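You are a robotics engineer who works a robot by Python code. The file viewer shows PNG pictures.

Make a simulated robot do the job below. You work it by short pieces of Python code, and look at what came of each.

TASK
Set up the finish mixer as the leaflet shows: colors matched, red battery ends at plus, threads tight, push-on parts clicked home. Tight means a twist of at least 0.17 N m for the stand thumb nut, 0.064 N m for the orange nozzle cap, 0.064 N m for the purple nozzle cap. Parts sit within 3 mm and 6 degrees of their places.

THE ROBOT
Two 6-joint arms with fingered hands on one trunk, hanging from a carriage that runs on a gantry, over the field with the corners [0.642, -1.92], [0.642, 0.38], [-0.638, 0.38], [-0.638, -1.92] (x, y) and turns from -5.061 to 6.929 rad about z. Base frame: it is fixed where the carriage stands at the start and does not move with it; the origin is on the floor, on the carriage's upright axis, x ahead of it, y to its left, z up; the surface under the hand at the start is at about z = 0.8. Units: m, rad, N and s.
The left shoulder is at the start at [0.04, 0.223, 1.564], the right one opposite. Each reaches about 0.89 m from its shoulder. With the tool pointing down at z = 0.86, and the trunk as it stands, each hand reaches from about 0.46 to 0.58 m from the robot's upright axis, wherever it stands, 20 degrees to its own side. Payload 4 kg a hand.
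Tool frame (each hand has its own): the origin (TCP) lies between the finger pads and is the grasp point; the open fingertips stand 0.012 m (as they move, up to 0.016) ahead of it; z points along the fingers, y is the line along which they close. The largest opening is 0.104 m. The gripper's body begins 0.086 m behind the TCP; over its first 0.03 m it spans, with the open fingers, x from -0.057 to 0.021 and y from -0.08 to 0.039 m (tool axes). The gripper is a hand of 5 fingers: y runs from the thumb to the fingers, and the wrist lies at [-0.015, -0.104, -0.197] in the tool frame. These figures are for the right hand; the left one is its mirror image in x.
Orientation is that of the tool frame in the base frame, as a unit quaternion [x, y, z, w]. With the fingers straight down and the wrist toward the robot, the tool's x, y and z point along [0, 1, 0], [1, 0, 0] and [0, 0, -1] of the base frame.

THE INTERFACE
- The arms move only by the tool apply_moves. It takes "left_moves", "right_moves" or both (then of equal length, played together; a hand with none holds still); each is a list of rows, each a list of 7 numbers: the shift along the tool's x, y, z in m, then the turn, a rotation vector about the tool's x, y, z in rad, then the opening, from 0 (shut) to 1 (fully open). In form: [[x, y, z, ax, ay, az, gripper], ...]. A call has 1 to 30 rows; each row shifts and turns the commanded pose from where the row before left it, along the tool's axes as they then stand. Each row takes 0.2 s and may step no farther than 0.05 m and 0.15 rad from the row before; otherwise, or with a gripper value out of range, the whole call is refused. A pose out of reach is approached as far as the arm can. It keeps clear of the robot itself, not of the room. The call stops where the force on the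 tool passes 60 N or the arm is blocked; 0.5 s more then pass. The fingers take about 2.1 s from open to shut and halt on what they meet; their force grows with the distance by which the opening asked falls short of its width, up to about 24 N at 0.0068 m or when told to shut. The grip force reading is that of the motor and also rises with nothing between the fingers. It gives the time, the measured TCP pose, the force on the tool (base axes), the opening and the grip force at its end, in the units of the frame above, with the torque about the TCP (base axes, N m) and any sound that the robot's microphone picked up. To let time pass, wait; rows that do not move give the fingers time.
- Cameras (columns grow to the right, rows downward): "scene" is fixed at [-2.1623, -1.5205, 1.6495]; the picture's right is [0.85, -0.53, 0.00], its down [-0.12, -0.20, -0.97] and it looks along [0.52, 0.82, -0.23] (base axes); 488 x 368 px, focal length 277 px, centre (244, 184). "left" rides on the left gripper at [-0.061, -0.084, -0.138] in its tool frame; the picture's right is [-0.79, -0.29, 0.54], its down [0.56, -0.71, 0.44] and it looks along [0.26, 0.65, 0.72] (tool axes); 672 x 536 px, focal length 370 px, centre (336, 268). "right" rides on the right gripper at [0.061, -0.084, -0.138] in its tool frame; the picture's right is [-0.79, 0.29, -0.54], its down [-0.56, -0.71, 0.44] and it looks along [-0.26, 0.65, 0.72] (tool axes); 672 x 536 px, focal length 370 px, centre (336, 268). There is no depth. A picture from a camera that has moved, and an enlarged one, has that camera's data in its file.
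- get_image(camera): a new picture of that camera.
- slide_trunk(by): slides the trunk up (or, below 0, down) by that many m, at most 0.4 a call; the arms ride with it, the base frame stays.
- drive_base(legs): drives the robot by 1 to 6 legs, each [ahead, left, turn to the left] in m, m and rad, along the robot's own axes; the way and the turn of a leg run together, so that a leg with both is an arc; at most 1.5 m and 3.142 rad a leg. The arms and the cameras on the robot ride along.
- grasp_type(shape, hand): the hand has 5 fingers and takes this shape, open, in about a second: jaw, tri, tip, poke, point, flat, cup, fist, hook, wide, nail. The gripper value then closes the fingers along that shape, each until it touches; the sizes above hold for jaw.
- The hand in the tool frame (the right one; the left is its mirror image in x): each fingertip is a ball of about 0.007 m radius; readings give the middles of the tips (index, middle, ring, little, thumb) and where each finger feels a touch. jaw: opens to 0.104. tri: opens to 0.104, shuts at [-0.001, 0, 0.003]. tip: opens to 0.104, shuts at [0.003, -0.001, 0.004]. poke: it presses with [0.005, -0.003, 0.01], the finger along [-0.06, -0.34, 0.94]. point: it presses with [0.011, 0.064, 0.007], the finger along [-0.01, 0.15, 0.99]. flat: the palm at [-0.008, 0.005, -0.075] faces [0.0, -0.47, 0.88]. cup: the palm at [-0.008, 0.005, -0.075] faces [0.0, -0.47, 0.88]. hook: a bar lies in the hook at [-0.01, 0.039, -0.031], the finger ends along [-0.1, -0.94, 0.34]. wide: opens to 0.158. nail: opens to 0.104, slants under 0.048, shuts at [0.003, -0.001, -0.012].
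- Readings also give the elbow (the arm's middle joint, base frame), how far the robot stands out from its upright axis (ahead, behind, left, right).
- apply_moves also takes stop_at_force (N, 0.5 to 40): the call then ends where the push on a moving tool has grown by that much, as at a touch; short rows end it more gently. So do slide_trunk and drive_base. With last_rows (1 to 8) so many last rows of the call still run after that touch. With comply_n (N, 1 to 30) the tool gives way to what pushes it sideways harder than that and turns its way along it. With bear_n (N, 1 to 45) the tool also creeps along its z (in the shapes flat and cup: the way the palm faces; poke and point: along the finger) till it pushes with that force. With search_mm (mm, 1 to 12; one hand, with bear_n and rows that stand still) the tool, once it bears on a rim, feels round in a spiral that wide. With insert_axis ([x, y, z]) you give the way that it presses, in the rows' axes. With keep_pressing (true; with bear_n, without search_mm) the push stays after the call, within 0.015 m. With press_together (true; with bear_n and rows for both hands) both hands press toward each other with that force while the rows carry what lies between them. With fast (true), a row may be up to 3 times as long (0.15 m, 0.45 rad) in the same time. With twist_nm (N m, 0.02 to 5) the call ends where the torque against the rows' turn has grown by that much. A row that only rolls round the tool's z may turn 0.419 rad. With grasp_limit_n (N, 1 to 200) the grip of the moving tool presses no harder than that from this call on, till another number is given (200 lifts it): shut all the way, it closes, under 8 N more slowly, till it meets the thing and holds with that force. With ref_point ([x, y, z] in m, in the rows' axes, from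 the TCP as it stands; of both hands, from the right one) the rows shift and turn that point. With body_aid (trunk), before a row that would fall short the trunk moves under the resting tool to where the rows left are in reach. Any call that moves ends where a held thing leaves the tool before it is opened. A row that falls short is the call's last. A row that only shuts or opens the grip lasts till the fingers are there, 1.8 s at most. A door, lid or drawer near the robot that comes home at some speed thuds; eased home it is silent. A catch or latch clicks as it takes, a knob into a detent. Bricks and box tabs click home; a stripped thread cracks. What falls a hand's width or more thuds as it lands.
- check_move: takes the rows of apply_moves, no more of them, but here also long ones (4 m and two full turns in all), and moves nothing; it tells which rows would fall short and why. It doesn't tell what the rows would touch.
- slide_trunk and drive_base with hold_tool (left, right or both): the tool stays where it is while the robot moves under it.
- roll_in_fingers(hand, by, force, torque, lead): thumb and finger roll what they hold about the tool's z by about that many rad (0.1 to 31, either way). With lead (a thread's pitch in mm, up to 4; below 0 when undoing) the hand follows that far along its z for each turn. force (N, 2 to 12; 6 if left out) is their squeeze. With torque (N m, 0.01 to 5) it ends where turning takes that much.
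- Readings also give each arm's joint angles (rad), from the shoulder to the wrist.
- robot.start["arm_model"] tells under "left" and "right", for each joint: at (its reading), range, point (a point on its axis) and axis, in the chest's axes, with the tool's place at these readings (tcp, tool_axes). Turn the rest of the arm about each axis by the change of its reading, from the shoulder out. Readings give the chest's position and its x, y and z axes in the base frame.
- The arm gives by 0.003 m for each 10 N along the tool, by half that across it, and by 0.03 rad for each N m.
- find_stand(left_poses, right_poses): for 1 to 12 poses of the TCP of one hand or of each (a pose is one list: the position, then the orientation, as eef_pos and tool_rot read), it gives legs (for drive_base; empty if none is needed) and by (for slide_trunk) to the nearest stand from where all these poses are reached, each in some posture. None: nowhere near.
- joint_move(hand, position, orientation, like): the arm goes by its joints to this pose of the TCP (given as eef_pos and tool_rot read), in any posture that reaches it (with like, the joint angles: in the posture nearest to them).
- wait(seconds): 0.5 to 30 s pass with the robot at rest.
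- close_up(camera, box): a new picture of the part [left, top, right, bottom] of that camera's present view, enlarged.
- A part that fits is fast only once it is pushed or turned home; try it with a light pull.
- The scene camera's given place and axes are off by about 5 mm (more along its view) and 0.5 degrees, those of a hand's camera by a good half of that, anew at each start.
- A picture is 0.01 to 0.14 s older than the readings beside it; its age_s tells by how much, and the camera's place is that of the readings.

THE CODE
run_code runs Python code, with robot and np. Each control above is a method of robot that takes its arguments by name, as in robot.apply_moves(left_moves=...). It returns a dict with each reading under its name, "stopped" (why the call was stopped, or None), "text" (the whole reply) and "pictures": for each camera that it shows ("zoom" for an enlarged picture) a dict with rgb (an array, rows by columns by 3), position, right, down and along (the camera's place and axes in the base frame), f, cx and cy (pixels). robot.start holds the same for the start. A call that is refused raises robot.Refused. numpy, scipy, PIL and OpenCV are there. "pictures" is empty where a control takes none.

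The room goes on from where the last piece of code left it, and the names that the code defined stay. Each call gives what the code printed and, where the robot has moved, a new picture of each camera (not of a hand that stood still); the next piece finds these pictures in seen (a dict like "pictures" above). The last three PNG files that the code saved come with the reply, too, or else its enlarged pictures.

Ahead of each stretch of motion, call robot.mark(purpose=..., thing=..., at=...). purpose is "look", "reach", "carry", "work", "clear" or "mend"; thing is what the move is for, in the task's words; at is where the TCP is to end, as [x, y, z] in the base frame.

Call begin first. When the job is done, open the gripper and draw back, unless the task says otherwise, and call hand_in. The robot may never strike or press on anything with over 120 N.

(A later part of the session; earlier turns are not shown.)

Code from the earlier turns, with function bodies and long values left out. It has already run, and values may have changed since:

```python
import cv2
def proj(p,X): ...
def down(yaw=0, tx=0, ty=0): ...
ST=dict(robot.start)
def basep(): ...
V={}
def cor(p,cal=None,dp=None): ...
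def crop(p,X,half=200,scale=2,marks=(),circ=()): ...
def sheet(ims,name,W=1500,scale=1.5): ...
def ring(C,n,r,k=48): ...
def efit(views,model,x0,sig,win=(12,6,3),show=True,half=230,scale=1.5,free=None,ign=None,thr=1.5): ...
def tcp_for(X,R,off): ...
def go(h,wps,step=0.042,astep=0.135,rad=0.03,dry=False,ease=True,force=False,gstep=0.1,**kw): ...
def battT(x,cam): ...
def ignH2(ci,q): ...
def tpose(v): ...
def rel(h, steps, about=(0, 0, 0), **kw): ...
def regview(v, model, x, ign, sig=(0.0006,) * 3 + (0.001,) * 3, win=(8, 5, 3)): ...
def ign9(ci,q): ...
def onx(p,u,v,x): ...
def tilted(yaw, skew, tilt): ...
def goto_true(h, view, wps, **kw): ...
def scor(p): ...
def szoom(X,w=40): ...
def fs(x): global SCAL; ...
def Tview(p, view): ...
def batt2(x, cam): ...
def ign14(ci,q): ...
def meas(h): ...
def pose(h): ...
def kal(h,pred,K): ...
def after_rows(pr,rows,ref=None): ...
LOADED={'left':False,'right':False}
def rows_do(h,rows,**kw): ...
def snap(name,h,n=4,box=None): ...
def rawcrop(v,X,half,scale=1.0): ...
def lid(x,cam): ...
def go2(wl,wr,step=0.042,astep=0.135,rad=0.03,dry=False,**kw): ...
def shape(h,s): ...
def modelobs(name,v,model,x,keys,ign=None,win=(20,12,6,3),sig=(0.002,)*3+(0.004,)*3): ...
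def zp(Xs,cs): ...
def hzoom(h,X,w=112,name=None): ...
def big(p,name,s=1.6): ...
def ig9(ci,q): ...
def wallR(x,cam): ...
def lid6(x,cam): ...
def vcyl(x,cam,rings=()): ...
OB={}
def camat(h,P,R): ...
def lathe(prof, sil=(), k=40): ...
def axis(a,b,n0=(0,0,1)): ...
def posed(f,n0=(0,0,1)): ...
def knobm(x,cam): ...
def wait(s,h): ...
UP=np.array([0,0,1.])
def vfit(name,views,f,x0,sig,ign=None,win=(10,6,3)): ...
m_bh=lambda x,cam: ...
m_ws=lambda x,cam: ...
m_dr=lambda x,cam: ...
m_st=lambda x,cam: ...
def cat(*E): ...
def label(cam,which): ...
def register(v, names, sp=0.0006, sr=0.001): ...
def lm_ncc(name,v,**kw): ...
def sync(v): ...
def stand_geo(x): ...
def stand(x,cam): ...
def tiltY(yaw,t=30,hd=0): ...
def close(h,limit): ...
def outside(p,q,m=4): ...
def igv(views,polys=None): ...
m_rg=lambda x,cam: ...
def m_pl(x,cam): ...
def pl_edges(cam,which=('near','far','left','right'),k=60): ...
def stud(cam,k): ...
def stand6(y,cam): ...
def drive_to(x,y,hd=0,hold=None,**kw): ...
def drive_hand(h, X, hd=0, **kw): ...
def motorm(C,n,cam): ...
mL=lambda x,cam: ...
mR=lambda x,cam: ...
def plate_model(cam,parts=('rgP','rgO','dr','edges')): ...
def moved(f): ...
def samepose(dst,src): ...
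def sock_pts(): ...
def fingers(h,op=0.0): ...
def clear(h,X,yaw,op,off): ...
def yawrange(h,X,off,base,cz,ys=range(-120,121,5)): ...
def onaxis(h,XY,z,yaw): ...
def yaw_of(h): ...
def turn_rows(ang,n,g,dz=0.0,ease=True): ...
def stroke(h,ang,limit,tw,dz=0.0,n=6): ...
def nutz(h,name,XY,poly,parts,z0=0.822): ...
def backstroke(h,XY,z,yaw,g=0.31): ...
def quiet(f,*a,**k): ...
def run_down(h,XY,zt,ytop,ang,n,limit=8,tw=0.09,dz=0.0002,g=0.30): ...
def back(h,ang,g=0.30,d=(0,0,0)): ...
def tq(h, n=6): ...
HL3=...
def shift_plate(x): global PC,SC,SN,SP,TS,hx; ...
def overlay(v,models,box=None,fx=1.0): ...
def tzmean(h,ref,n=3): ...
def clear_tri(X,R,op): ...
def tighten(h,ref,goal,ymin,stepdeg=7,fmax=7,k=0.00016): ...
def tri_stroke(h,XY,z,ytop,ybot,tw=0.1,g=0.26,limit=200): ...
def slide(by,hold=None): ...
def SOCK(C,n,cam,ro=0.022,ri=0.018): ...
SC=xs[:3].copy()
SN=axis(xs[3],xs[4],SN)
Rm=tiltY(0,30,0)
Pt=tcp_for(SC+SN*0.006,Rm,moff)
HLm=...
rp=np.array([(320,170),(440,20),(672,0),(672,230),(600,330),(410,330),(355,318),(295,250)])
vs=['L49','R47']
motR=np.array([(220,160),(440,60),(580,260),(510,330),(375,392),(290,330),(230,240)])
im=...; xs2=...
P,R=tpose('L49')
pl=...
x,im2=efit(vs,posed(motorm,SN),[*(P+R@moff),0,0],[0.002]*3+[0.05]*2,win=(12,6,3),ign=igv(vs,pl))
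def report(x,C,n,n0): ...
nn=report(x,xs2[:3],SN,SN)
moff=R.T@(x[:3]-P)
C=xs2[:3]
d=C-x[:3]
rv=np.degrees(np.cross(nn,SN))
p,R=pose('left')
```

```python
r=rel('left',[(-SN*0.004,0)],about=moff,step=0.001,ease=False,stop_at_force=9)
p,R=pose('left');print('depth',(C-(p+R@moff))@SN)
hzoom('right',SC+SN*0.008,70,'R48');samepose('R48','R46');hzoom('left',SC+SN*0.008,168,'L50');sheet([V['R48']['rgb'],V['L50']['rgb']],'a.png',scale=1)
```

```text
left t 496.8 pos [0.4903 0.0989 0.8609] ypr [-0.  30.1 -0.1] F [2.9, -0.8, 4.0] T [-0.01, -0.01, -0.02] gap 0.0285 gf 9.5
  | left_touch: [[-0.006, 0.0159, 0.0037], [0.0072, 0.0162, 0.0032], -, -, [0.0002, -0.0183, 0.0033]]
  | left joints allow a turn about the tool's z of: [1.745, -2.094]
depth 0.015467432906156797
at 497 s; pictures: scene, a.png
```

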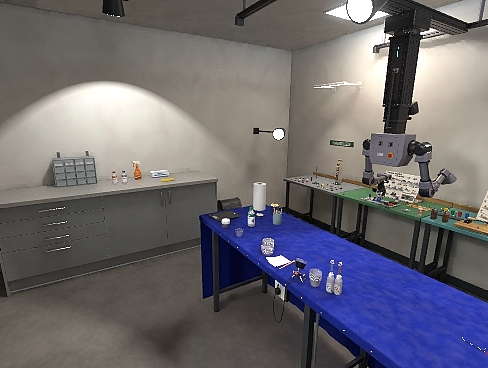

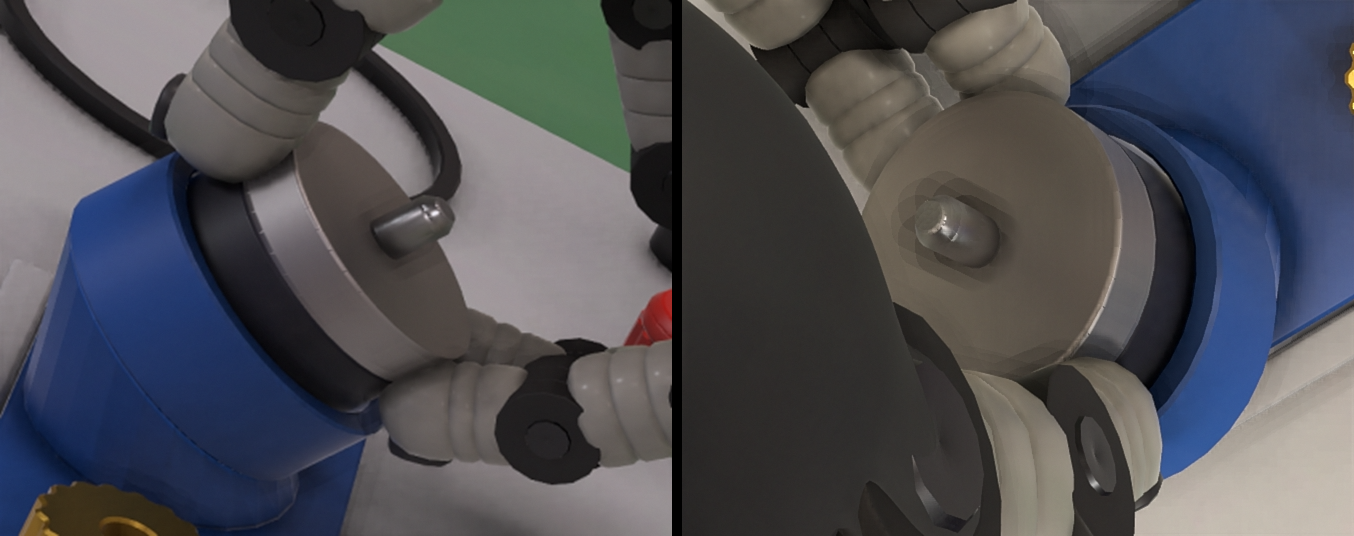

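```python
r=rows_do('left',[[0,0,0,0,0,0,0.0]]*6,bear_n=14,grasp_limit_n=17)
p,R=pose('left');print('depth',(C-(p+R@moff))@SN)
hzoom('right',SC+SN*0.008,70,'R49');samepose('R49','R46');hzoom('left',SC+SN*0.008,168,'L51');sheet([V['R49']['rgb'],V['L51']['rgb']],'a.png',scale=1)
```

```text
left t 498.2 pos [0.4893 0.0993 0.8579] ypr [ 0.1 29.6 -0.4] F [4.3, -2.0, 13.3] T [-0.04, 0.02, 0.03] gap 0.0286 gf 16.9
  | left_mean force: [3.88, -1.3, 9.67]
  | left_touch: [[-0.0059, 0.0155, 0.0043], [0.0084, 0.0164, 0.0029], -, -, [0.001, -0.0192, 0.0028]]
  | right_mean force: [0.37, -0.27, 0.02]
  | left joints allow a turn about the tool's z of: [1.571, -2.094]
depth 0.018550591409735338
at 498 s; pictures: scene, a.png
```

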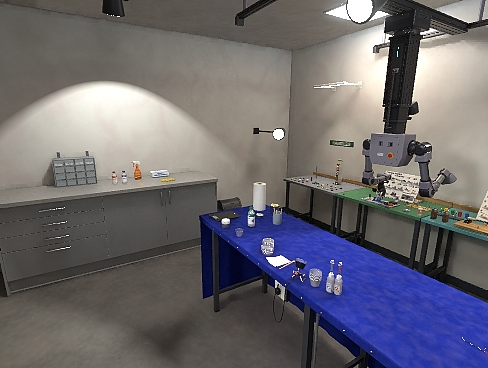

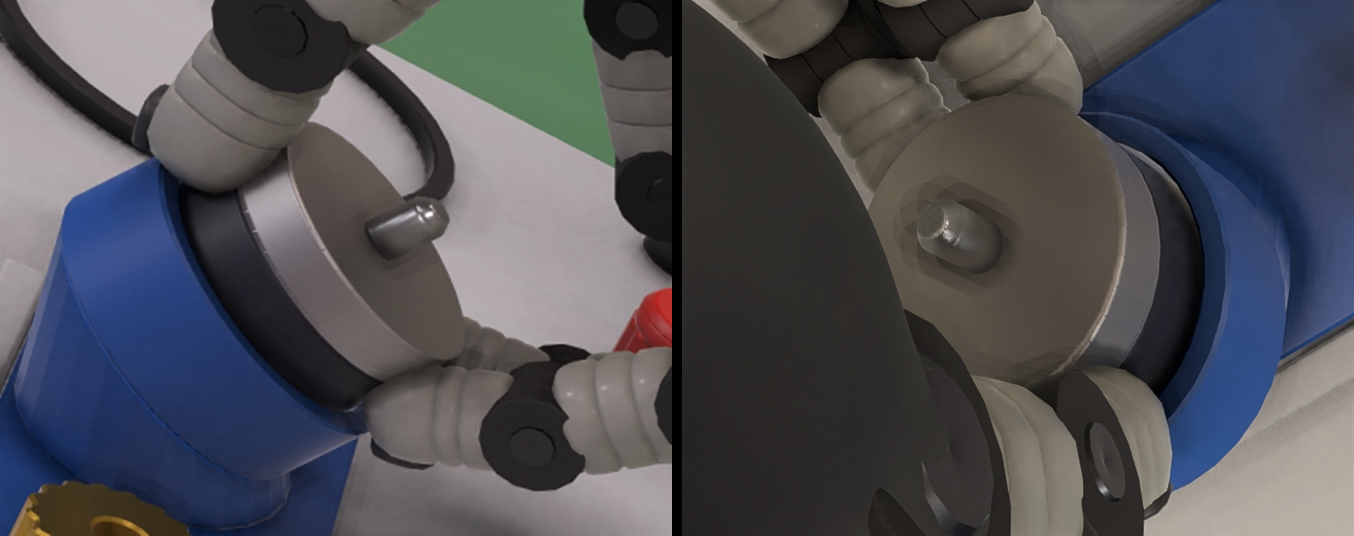

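```python
vs=['R45','L32','L24']
def floorm(x,cam):
    P,T,D=ring(SC-SN*x[0],SN,0.018,70);m=((cam-P)*D).sum(1)<0
    # keep only points seen through the mouth
    t=((SC-cam)@SN)/((P-cam)@SN);Q=cam+(P-cam)*t[:,None];m&=np.linalg.norm(Q-SC,axis=1)<0.017
    return P[m],T[m]
xd,im=efit(['R45','L32'],floorm,[0.0145],[0.003],win=(14,8,4),thr=0.5);print('floor',xd)
hzoom('right',SC+SN*0.01,168,'R50')
rp=np.array([(280,200),(420,20),(672,0),(672,230),(600,350),(410,350),(345,330),(275,250)])
regview('R50',lambda x,cam:cat(plate_model(cam,('rgP','rgO','dr','edges')),SOCK(SC,SN,cam,0.0218)),None,igv(['R50'],{'R50':[rp]}),win=(10,6,3));samepose('R49','R50')
MT=lambda C,n,cam:lathe([(0.0308,0.0176,'all'),(0.024,0.0178,'front')],[(0.032,0.003,0.039,0.003)],k=60)(C,n,cam)
xm,im2=efit(['R49'],lambda x,cam:MT(SC+SN*x[0]+np.array([0.866,0,-0.5])*x[1],SN,cam),[-0.015,0],[0.003,0.001],win=(14,8,4));print(xm)
sheet(im+im2,'a.png',scale=1)
```

```text
floor [0.0155]
R50 dp [ 2.548   1.8337 -0.856   0.2972 -2.0715  3.8881]
[-0.0149  0.0005]
at 498 s; pictures: a.png
```

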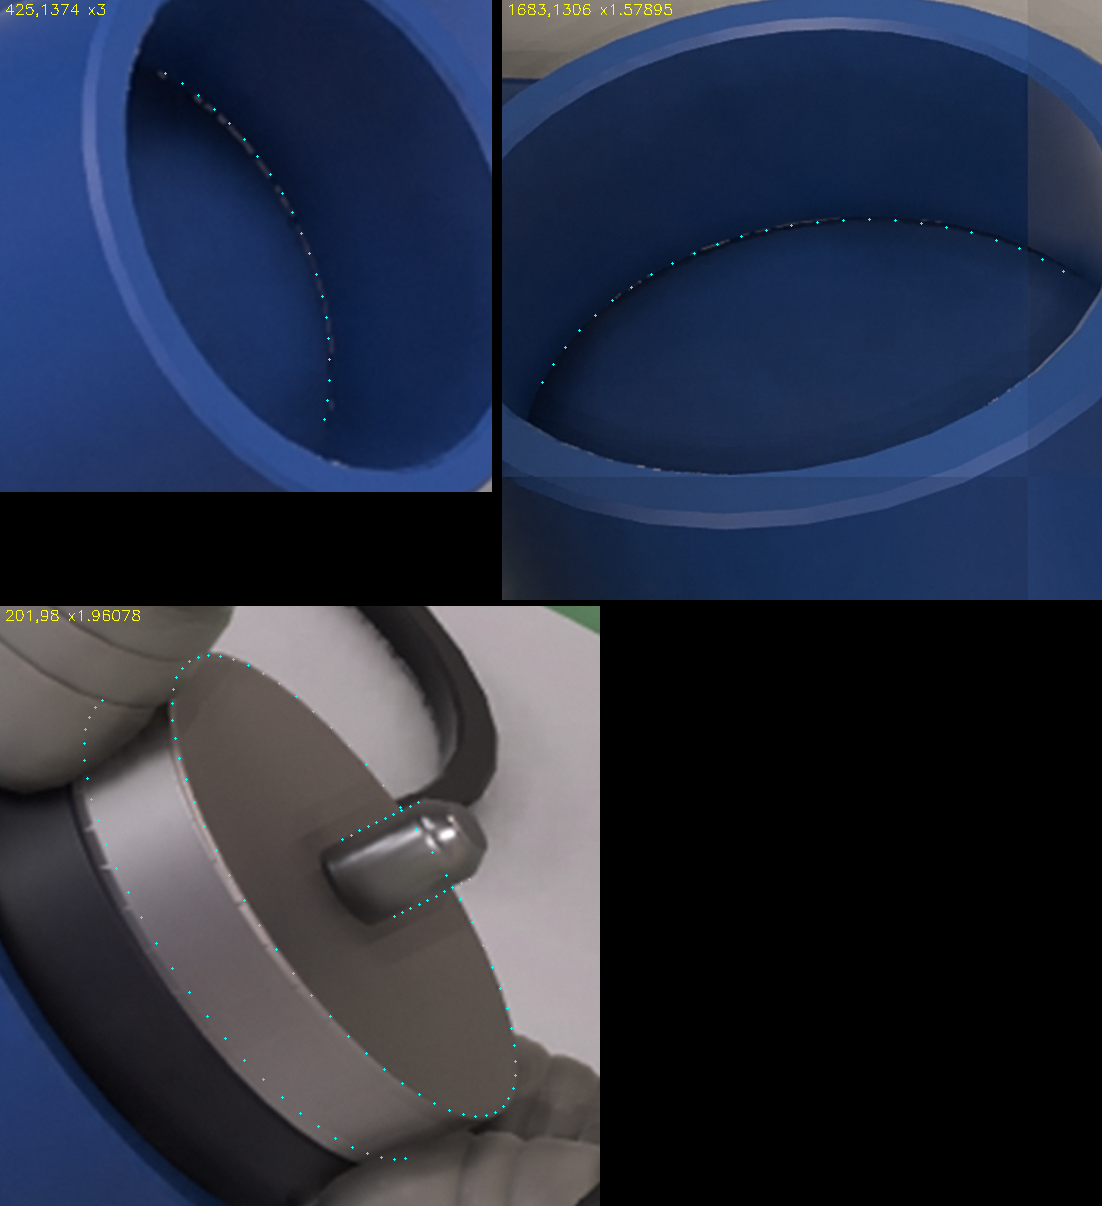

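```python
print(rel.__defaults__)
rel('left',[(SN*0.003,0)],step=0.003,ease=False)
rows_do('left',[[0,0,0,0,0,0,0.40]]);LOADED['left']=False
top_=SC+SN*(0.0308-0.015)
P1=tcp_for(top_,Rm,[0.001,0,0.017])
go('left',[(P1,Rm,0.38)],step=0.01)
rows_do('left',[[0,0,0,0,0,0,0.09]]);print(ST['left_fingertips'])
r=rows_do('left',[[0,0,0.002,0,0,0,0.09]]*2+[[0,0,0,0,0,0,0.09]]*7,bear_n=25,grasp_limit_n=200);print(ST['left_fingertips'])
hzoom('right',SC+SN*0.008,70,'R51');samepose('R51','R50');hzoom('left',SC+SN*0.008,168,'L52');sheet([V['R51']['rgb'],V['L52']['rgb']],'a.png',scale=1)
```

```text
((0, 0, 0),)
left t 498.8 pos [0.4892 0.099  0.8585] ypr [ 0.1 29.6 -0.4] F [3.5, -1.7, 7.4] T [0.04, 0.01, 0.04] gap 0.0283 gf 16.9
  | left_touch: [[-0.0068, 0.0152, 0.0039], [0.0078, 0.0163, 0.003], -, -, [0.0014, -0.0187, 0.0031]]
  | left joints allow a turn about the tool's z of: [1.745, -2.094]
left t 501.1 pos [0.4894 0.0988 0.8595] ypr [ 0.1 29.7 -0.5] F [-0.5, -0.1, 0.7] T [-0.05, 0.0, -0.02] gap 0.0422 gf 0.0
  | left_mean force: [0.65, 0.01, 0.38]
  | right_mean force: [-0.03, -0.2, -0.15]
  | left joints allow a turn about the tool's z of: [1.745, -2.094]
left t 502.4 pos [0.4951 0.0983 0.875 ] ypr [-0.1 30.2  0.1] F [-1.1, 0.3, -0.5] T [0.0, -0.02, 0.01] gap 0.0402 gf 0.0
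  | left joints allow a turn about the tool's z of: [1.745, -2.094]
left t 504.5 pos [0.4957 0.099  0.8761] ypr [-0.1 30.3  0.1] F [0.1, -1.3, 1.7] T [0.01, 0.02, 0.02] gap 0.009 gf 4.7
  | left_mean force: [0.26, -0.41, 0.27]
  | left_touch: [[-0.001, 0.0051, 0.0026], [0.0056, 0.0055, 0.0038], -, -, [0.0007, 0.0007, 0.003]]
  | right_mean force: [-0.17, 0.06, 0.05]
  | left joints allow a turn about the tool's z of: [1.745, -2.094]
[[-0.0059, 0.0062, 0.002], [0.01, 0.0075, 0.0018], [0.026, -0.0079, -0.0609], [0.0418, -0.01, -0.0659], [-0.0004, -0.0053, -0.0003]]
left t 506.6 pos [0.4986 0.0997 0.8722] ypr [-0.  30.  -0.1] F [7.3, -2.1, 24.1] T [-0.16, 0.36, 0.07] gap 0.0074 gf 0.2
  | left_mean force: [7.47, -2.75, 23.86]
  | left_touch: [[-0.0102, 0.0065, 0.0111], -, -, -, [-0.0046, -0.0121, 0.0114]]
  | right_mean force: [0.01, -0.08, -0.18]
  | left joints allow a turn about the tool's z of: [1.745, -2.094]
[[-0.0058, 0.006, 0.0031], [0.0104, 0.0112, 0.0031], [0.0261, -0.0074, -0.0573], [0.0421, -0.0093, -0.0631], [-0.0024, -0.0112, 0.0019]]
at 507 s; pictures: scene, left, a.png
```

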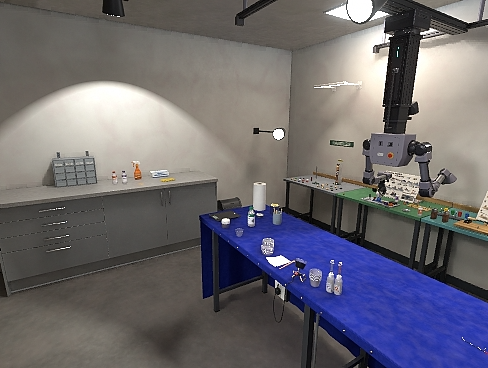

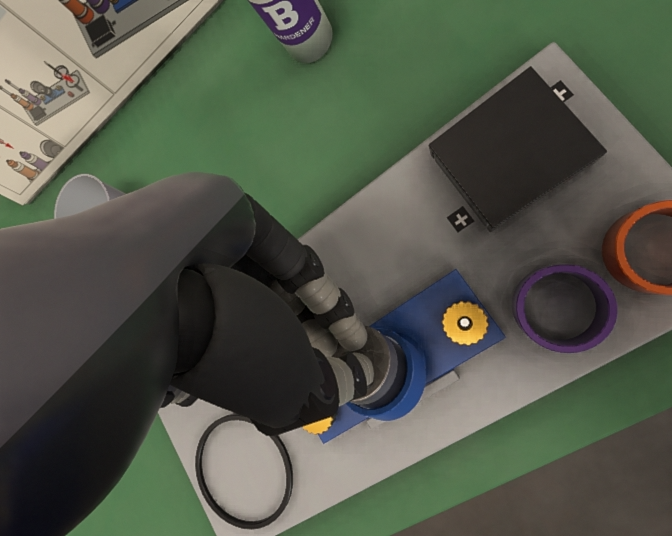

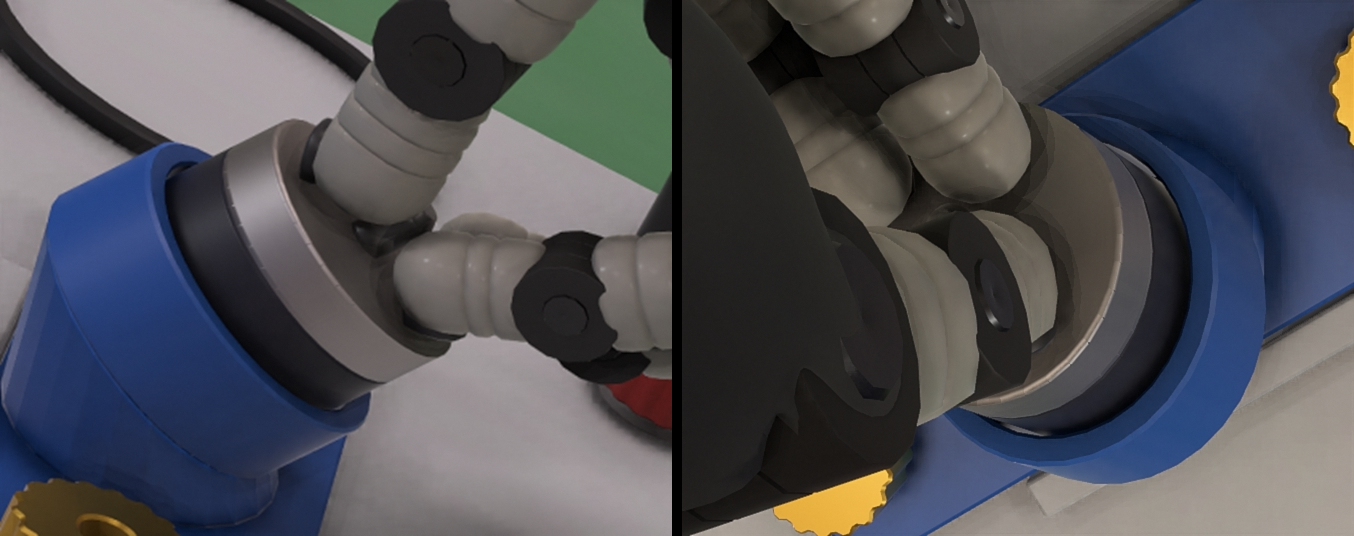

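```python
HB=np.r_[OB['hub'][:2],0.80]
cands=[]
for v,p in V.items():
    if p.get('h') in('left','right'):
        q=cor(p);u=proj(q,HB+[0,0,0.01]);H,W=q['rgb'].shape[:2];dd=(HB-q['position'])@q['along']
        if dd>0 and 20<u[0]<W-20 and 20<u[1]<H-20: cands.append((q['f']/dd,v))
cands.sort(reverse=True);print(cands[:14])
sheet([cv2.resize(crop(cor(V[v]),HB+[0,0,0.01],int(s*0.02),1),(360,360)) for s,v in cands[:12]],'a.png',scale=1)
```

```text
[(np.float64(9080.41802626279), 'L19'), (np.float64(6867.16957727662), 'L46'), (np.float64(5042.949921786235), 'L48'), (np.float64(4707.44503578566), 'R34'), (np.float64(4701.154609215388), 'R33'), (np.float64(3920.639402644796), 'L32'), (np.float64(3644.8111977979133), 'L24'), (np.float64(2540.1533623385403), 'R45'), (np.float64(2277.026308156448), 'R41'), (np.float64(2099.8954458613457), 'R38'), (np.float64(1947.7980368542821), 'R40')]
at 507 s; pictures: a.png
```

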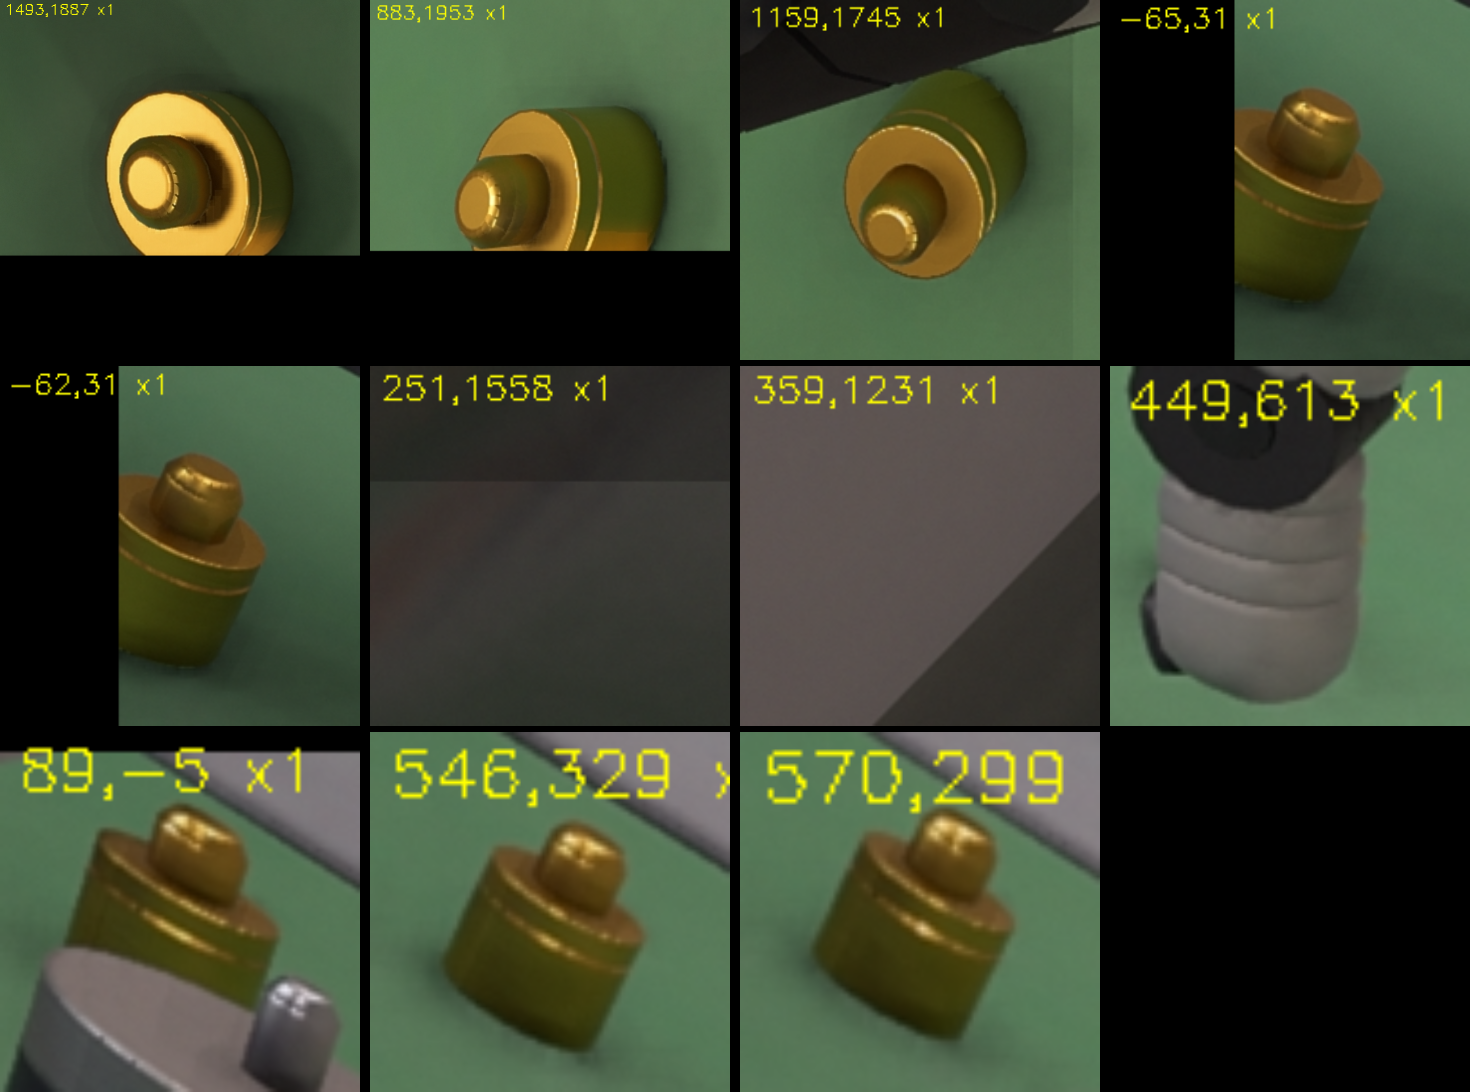

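```python
p,R=pose('left');b,cz=basep();LOADED['left']=True
robot.mark(purpose='clear',thing='motor',at=list(p+SN*0.03))
go('left',[(p+SN*0.03,R,0.12),(np.array([b[0]+0.41,b[1]+0.31,0.905]),down(0),0.32)],rad=0.015)
hzoom('right',SC+SN*0.01,168,'R52');hzoom('right',SC+SN*0.012,70,'R53');snap('L53','left')
Pg=tcp_for(HB+[0,0,0.0095],down(0),[0.0012,0.0003,0.0037])
robot.mark(purpose='reach',thing='brass hub',at=list(Pg))
drive_hand('left',Pg)
go('left',[(Pg+[0,0,0.028],down(0),0.30)])
snap('L54','left');snap('R54','right');big(V['L54'],'a.png',0.5);big(V['L53'],'b.png',0.5);print(ST['left_fingertips'])
```

```text
left t 508.2 pos [0.4877 0.1174 0.893 ] ypr [-0.   0.   0.2] F [-0.2, 0.3, -0.3] T [-0.03, -0.01, 0.05] gap 0.0325 gf 0.1
  | left joints allow a turn about the tool's z of: [2.094, -2.269]
base [0.0182 0.1744 0.0056] 1.4268 None L [0.418  0.4852 0.8924] R [0.4872 0.0568 1.0305]
left t 511.7 pos [0.4194 0.4903 0.8413] ypr [0.1 0.  0.1] F [0.0, -0.3, -0.6] T [0.01, 0.0, 0.01] gap 0.0323 gf 0.1
  | left joints allow a turn about the tool's z of: [2.443, -2.967]
[[-0.0081, 0.023, 0.004], [0.0105, 0.0233, 0.0028], [0.0263, -0.0072, -0.0565], [0.0424, -0.0093, -0.0629], [-0.0002, -0.0231, 0.0034]]
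at 512 s; pictures: scene, right, left, a.png, b.png
```

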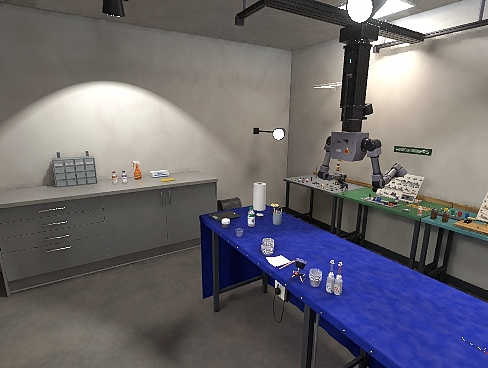

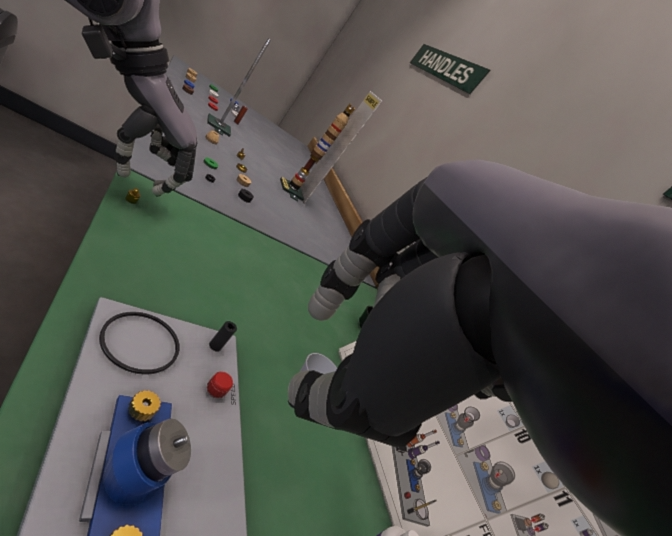

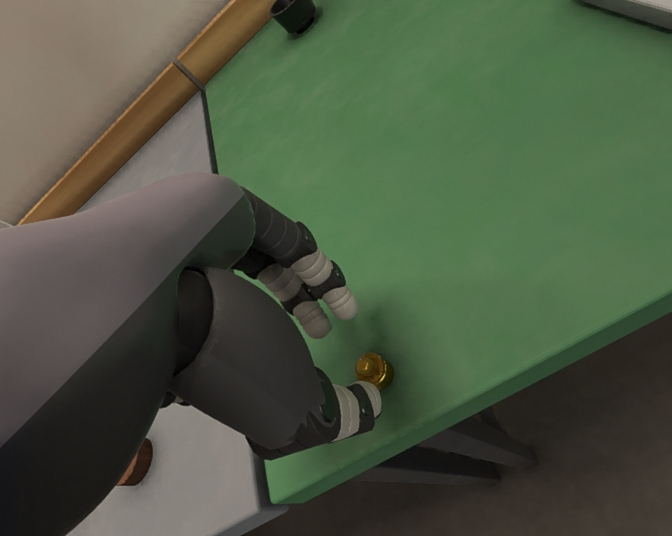

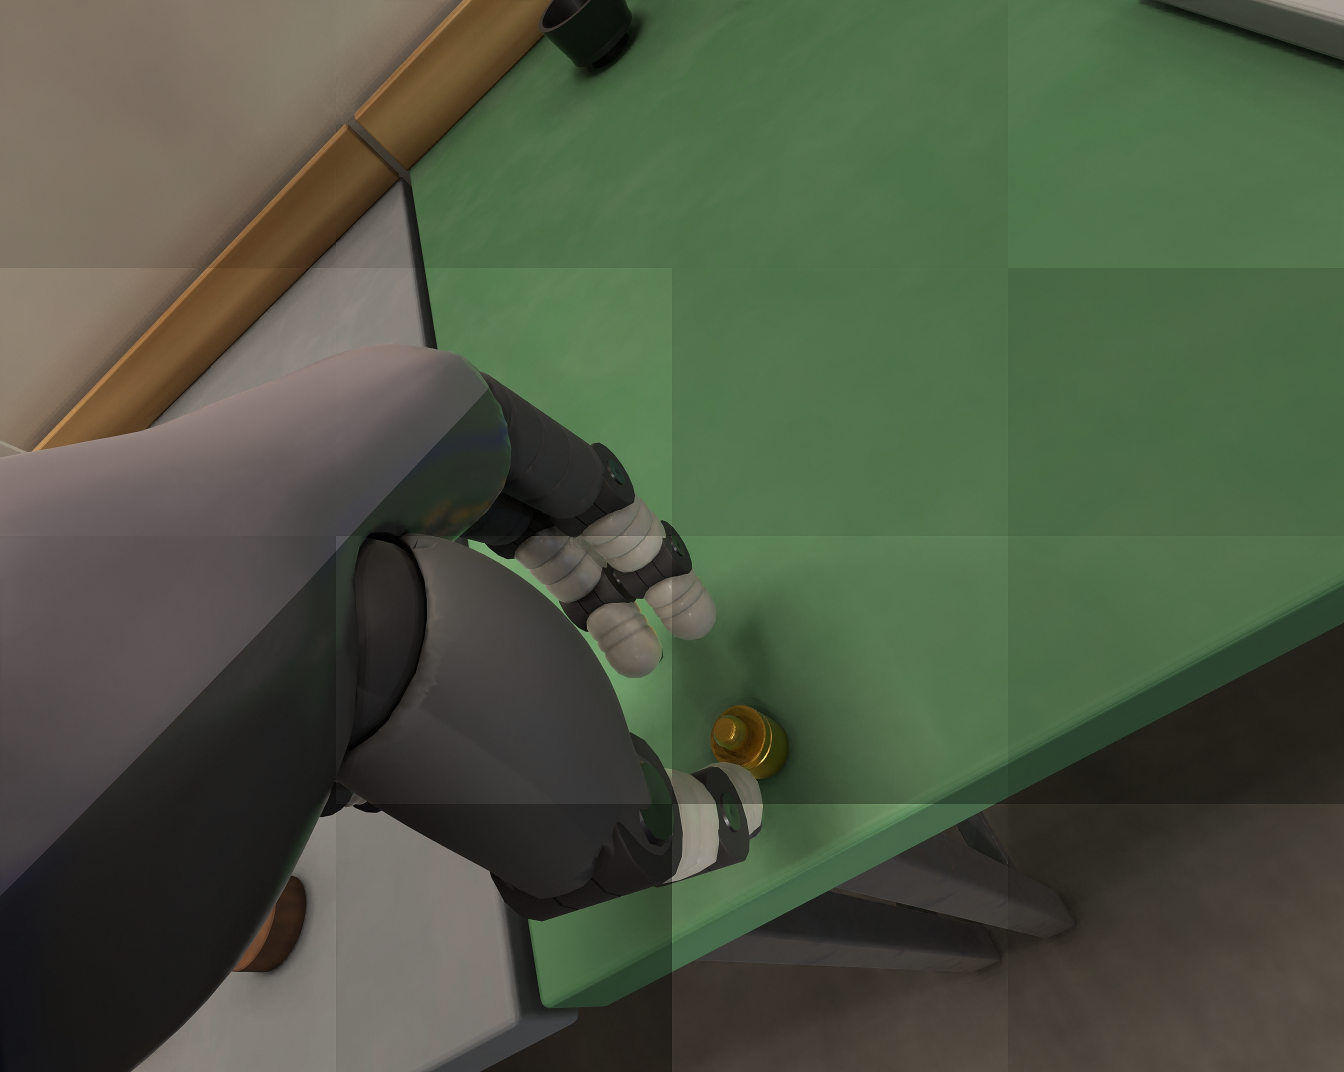

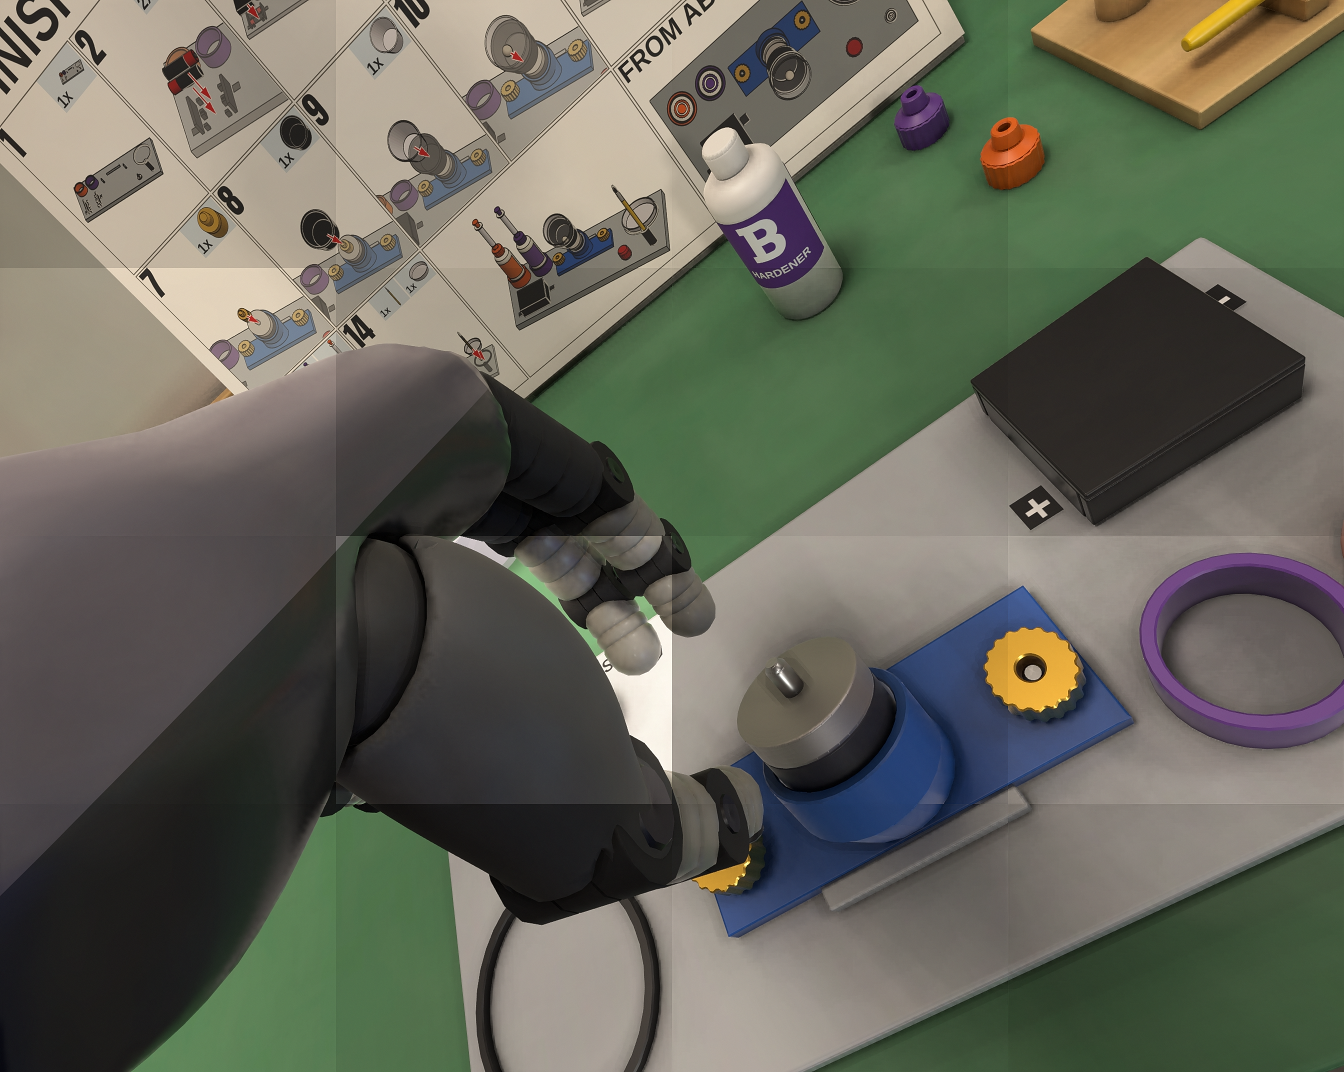

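```python
vs=['L53','R52','R54'];HR4=np.array([(850,330),(960,310),(1344,410),(1344,1072),(990,760),(800,895),(570,820),(580,740),(690,720),(610,620)])/0.5
rp=np.array([(330,0),(672,0),(672,200),(400,200)])
x,im=efit(vs,moved(lambda cam:plate_model(cam,('rgP','dr','edges','L'))),[0,0,0],[0.003,0.003,0.02],win=(14,8,4),ign=igv(vs,{'L53':[HL3],'R52':[rp],'R54':[HR4]}));print('plate shift',x*1e3)
def HUB(C,n,cam,d=(0.008,0.0135,0.004,0.0215)): return lathe([(0.0003,d[0],'front'),(d[1],d[0]-0.0002,'all'),(d[3],d[2]-0.0016,'all')],[(0.001,d[0],d[1]-0.001,d[0]),(d[1]+0.001,d[2],d[3]-0.003,d[2])],k=40)(C,n,cam)
vs=['L54','L48','R54','R38'];pl={'L54':[np.array([(660,770),(720,762),(760,772),(770,850),(660,880)])/0.5]}
xh,im=efit(vs,lambda x,cam:HUB(np.asarray(x[:3]),UP,cam,x[3:]),[*HB,0.008,0.0135,0.004,0.0215],[0.002,0.002,0.0004,0.0003,0.001,0.0004,0.001],win=(8,5,3),ign=igv(vs,pl));print(xh)
sheet(im,'a.png',scale=0.8)
```

```text
plate shift [ 0.3658 -0.2128 -3.2628]
[0.4193 0.492  0.8    0.008  0.0135 0.0039 0.02  ]
at 512 s; pictures: a.png
```

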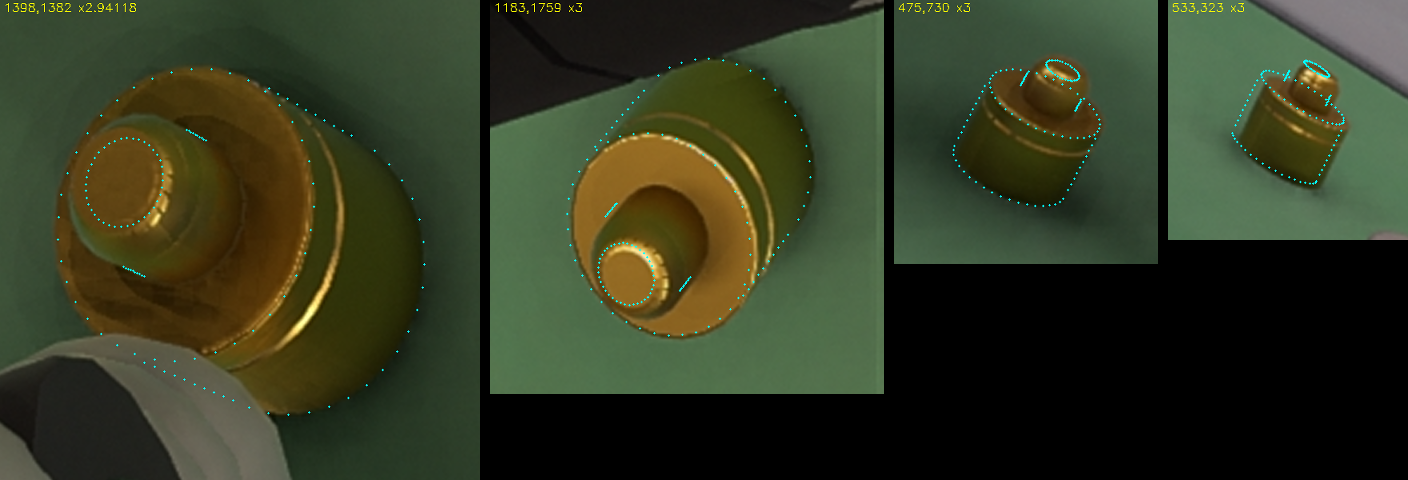

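```python
HD=(0.008,0.0135,0.0037,0.0205)
HUBm=lambda C,n,cam:HUB(C,n,cam,HD)
regview('L53',lambda x,cam:plate_model(cam,('rgP','dr','edges','L')),None,igv(['L53'],{'L53':[HL3]}),win=(12,6,3))
regview('R54',lambda x,cam:plate_model(cam,('bh','dr','edges')),None,igv(['R54'],{'R54':[HR4]}),win=(12,6,3))
regview('R52',lambda x,cam:plate_model(cam,('rgP','rgO','dr','edges')),None,igv(['R52'],{'R52':[rp]}),win=(12,6,3));samepose('R53','R52')
MT=lambda C,n,cam:lathe([(0,0.0175,'all'),(-0.0062,0.0178,'front')],[(-0.012,0.0178,-0.001,0.0178),(0.001,0.0027,0.008,0.0027)],k=60)(C,n,cam)
xt,im=efit(['L53','R53','R54'],posed(MT,SN),[*(SC+SN*0.0158),0,0],[0.002]*3+[0.03]*2,win=(10,6,3));MC=xt[:3].copy();MN=report(xt,SC,SN,SN);sheet(im,'a.png',scale=0.8)
x1,_=efit(['L54'],lambda x,cam:HUBm(np.r_[x[:2],0.8],UP,cam),xh[:2],[0.002,0.002],win=(8,5,3),ign=igv(['L54'],pl));print(x1)
Pg=tcp_for(np.r_[x1,0.8095],down(0),[0.0012,0.0003,0.0037])
go('left',[(Pg+[0,0,0.014],down(0),0.27),(Pg,down(0),0.25)],step=0.008,rad=0.004,stop_at_force=3)
close('left',8)
hoff=np.array([0.0012,0.0003,0.0132])
Pt=tcp_for(MC+SN*0.015,Rm,hoff)
robot.mark(purpose='carry',thing='brass hub',at=list(tcp_for(MC,Rm,hoff)))
b,cz=basep()
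go('left',[(Pg+[0,0,0.03],down(0),0.0),(np.array([b[0]+0.435,b[1]+0.295,Pt[2]+0.03]),Rm,0.0)],rad=0.02)
drive_hand('left',Pt+SN*0.035)
go('left',[(Pt+SN*0.018,Rm,0.0),(Pt,Rm,0.0)],step=0.02,rad=0.005)
snap('L55','left');hzoom('right',SC+SN*0.01,168,'R55');hzoom('right',MC+SN*0.012,60,'R56')
big(V['L55'],'b.png',0.5);sheet([V['R55']['rgb'],V['R56']['rgb']],'c.png',scale=1)
```

```text
L53 dp [-0.4536 -0.5673  0.1346  6.0213 -1.8244  2.3481]
R54 dp [ 0.7927 -0.4041 -0.8978  3.6397  0.7882  7.2781]
R52 dp [ 0.9574  1.8214 -1.0728  0.1806 -1.2733  4.5696]
along 15.7 mm lateral [ 0.2737  0.2139 -0.1572] tilt deg [-0.7315  1.3845  0.4246]
[0.4193 0.492 ]
left t 513.5 pos [0.4191 0.4908 0.8133] ypr [0.1 0.  0.1] F [0.0, -0.1, 0.8] T [0.0, 0.0, 0.0] gap 0.0264 gf 0.0
  | left joints allow a turn about the tool's z of: [2.967, -2.967]
left t 515.4 pos [0.4191 0.4908 0.8133] ypr [0.1 0.1 0.2] F [-0.4, 0.6, 0.3] T [-0.01, -0.01, 0.02] gap 0.0082 gf 5.4
  | left_mean force: [0.15, -0.02, 0.01]
  | left_touch: [[-0.0034, 0.0076, 0.0035], [0.0051, 0.009, 0.0035], -, -, [-0.0001, -0.0062, 0.0013]]
  | right_mean force: [0.12, 0.09, 0.05]
  | left joints allow a turn about the tool's z of: [2.967, -2.967]
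  tips [-0.0072, 0.0123, 0.0044] [0.0103, 0.0108, 0.0042] [0.0008, -0.0112, 0.0036]
left t 517.2 pos [0.4531 0.4703 0.9186] ypr [-0.3 29.9 -0.1] F [0.2, -0.1, -0.8] T [-0.01, 0.02, -0.01] gap 0.0077 gf 8.2
  | left_touch: [[-0.0048, 0.0074, 0.0039], [0.0056, 0.0081, 0.0032], -, -, [0.0003, -0.0049, 0.0023]]
  | left joints allow a turn about the tool's z of: [1.396, -1.745]
base [ 0.0859 -0.1954  0.0084] 1.4268 None L [0.5204 0.1016 0.9187] R [ 0.5556 -0.3111  1.0302]
left t 520.7 pos [0.5046 0.0995 0.8879] ypr [-0.  30.1  0. ] F [0.0, -0.7, -0.1] T [0.0, 0.0, -0.01] gap 0.0076 gf 8.2
  | left_touch: [[-0.0039, 0.0077, 0.0031], [0.0057, 0.0083, 0.0023], -, -, [0.0003, -0.0047, 0.0013]]
  | left joints allow a turn about the tool's z of: [1.745, -2.094]
at 521 s; pictures: scene, right, left, a.png, b.png, c.png
```

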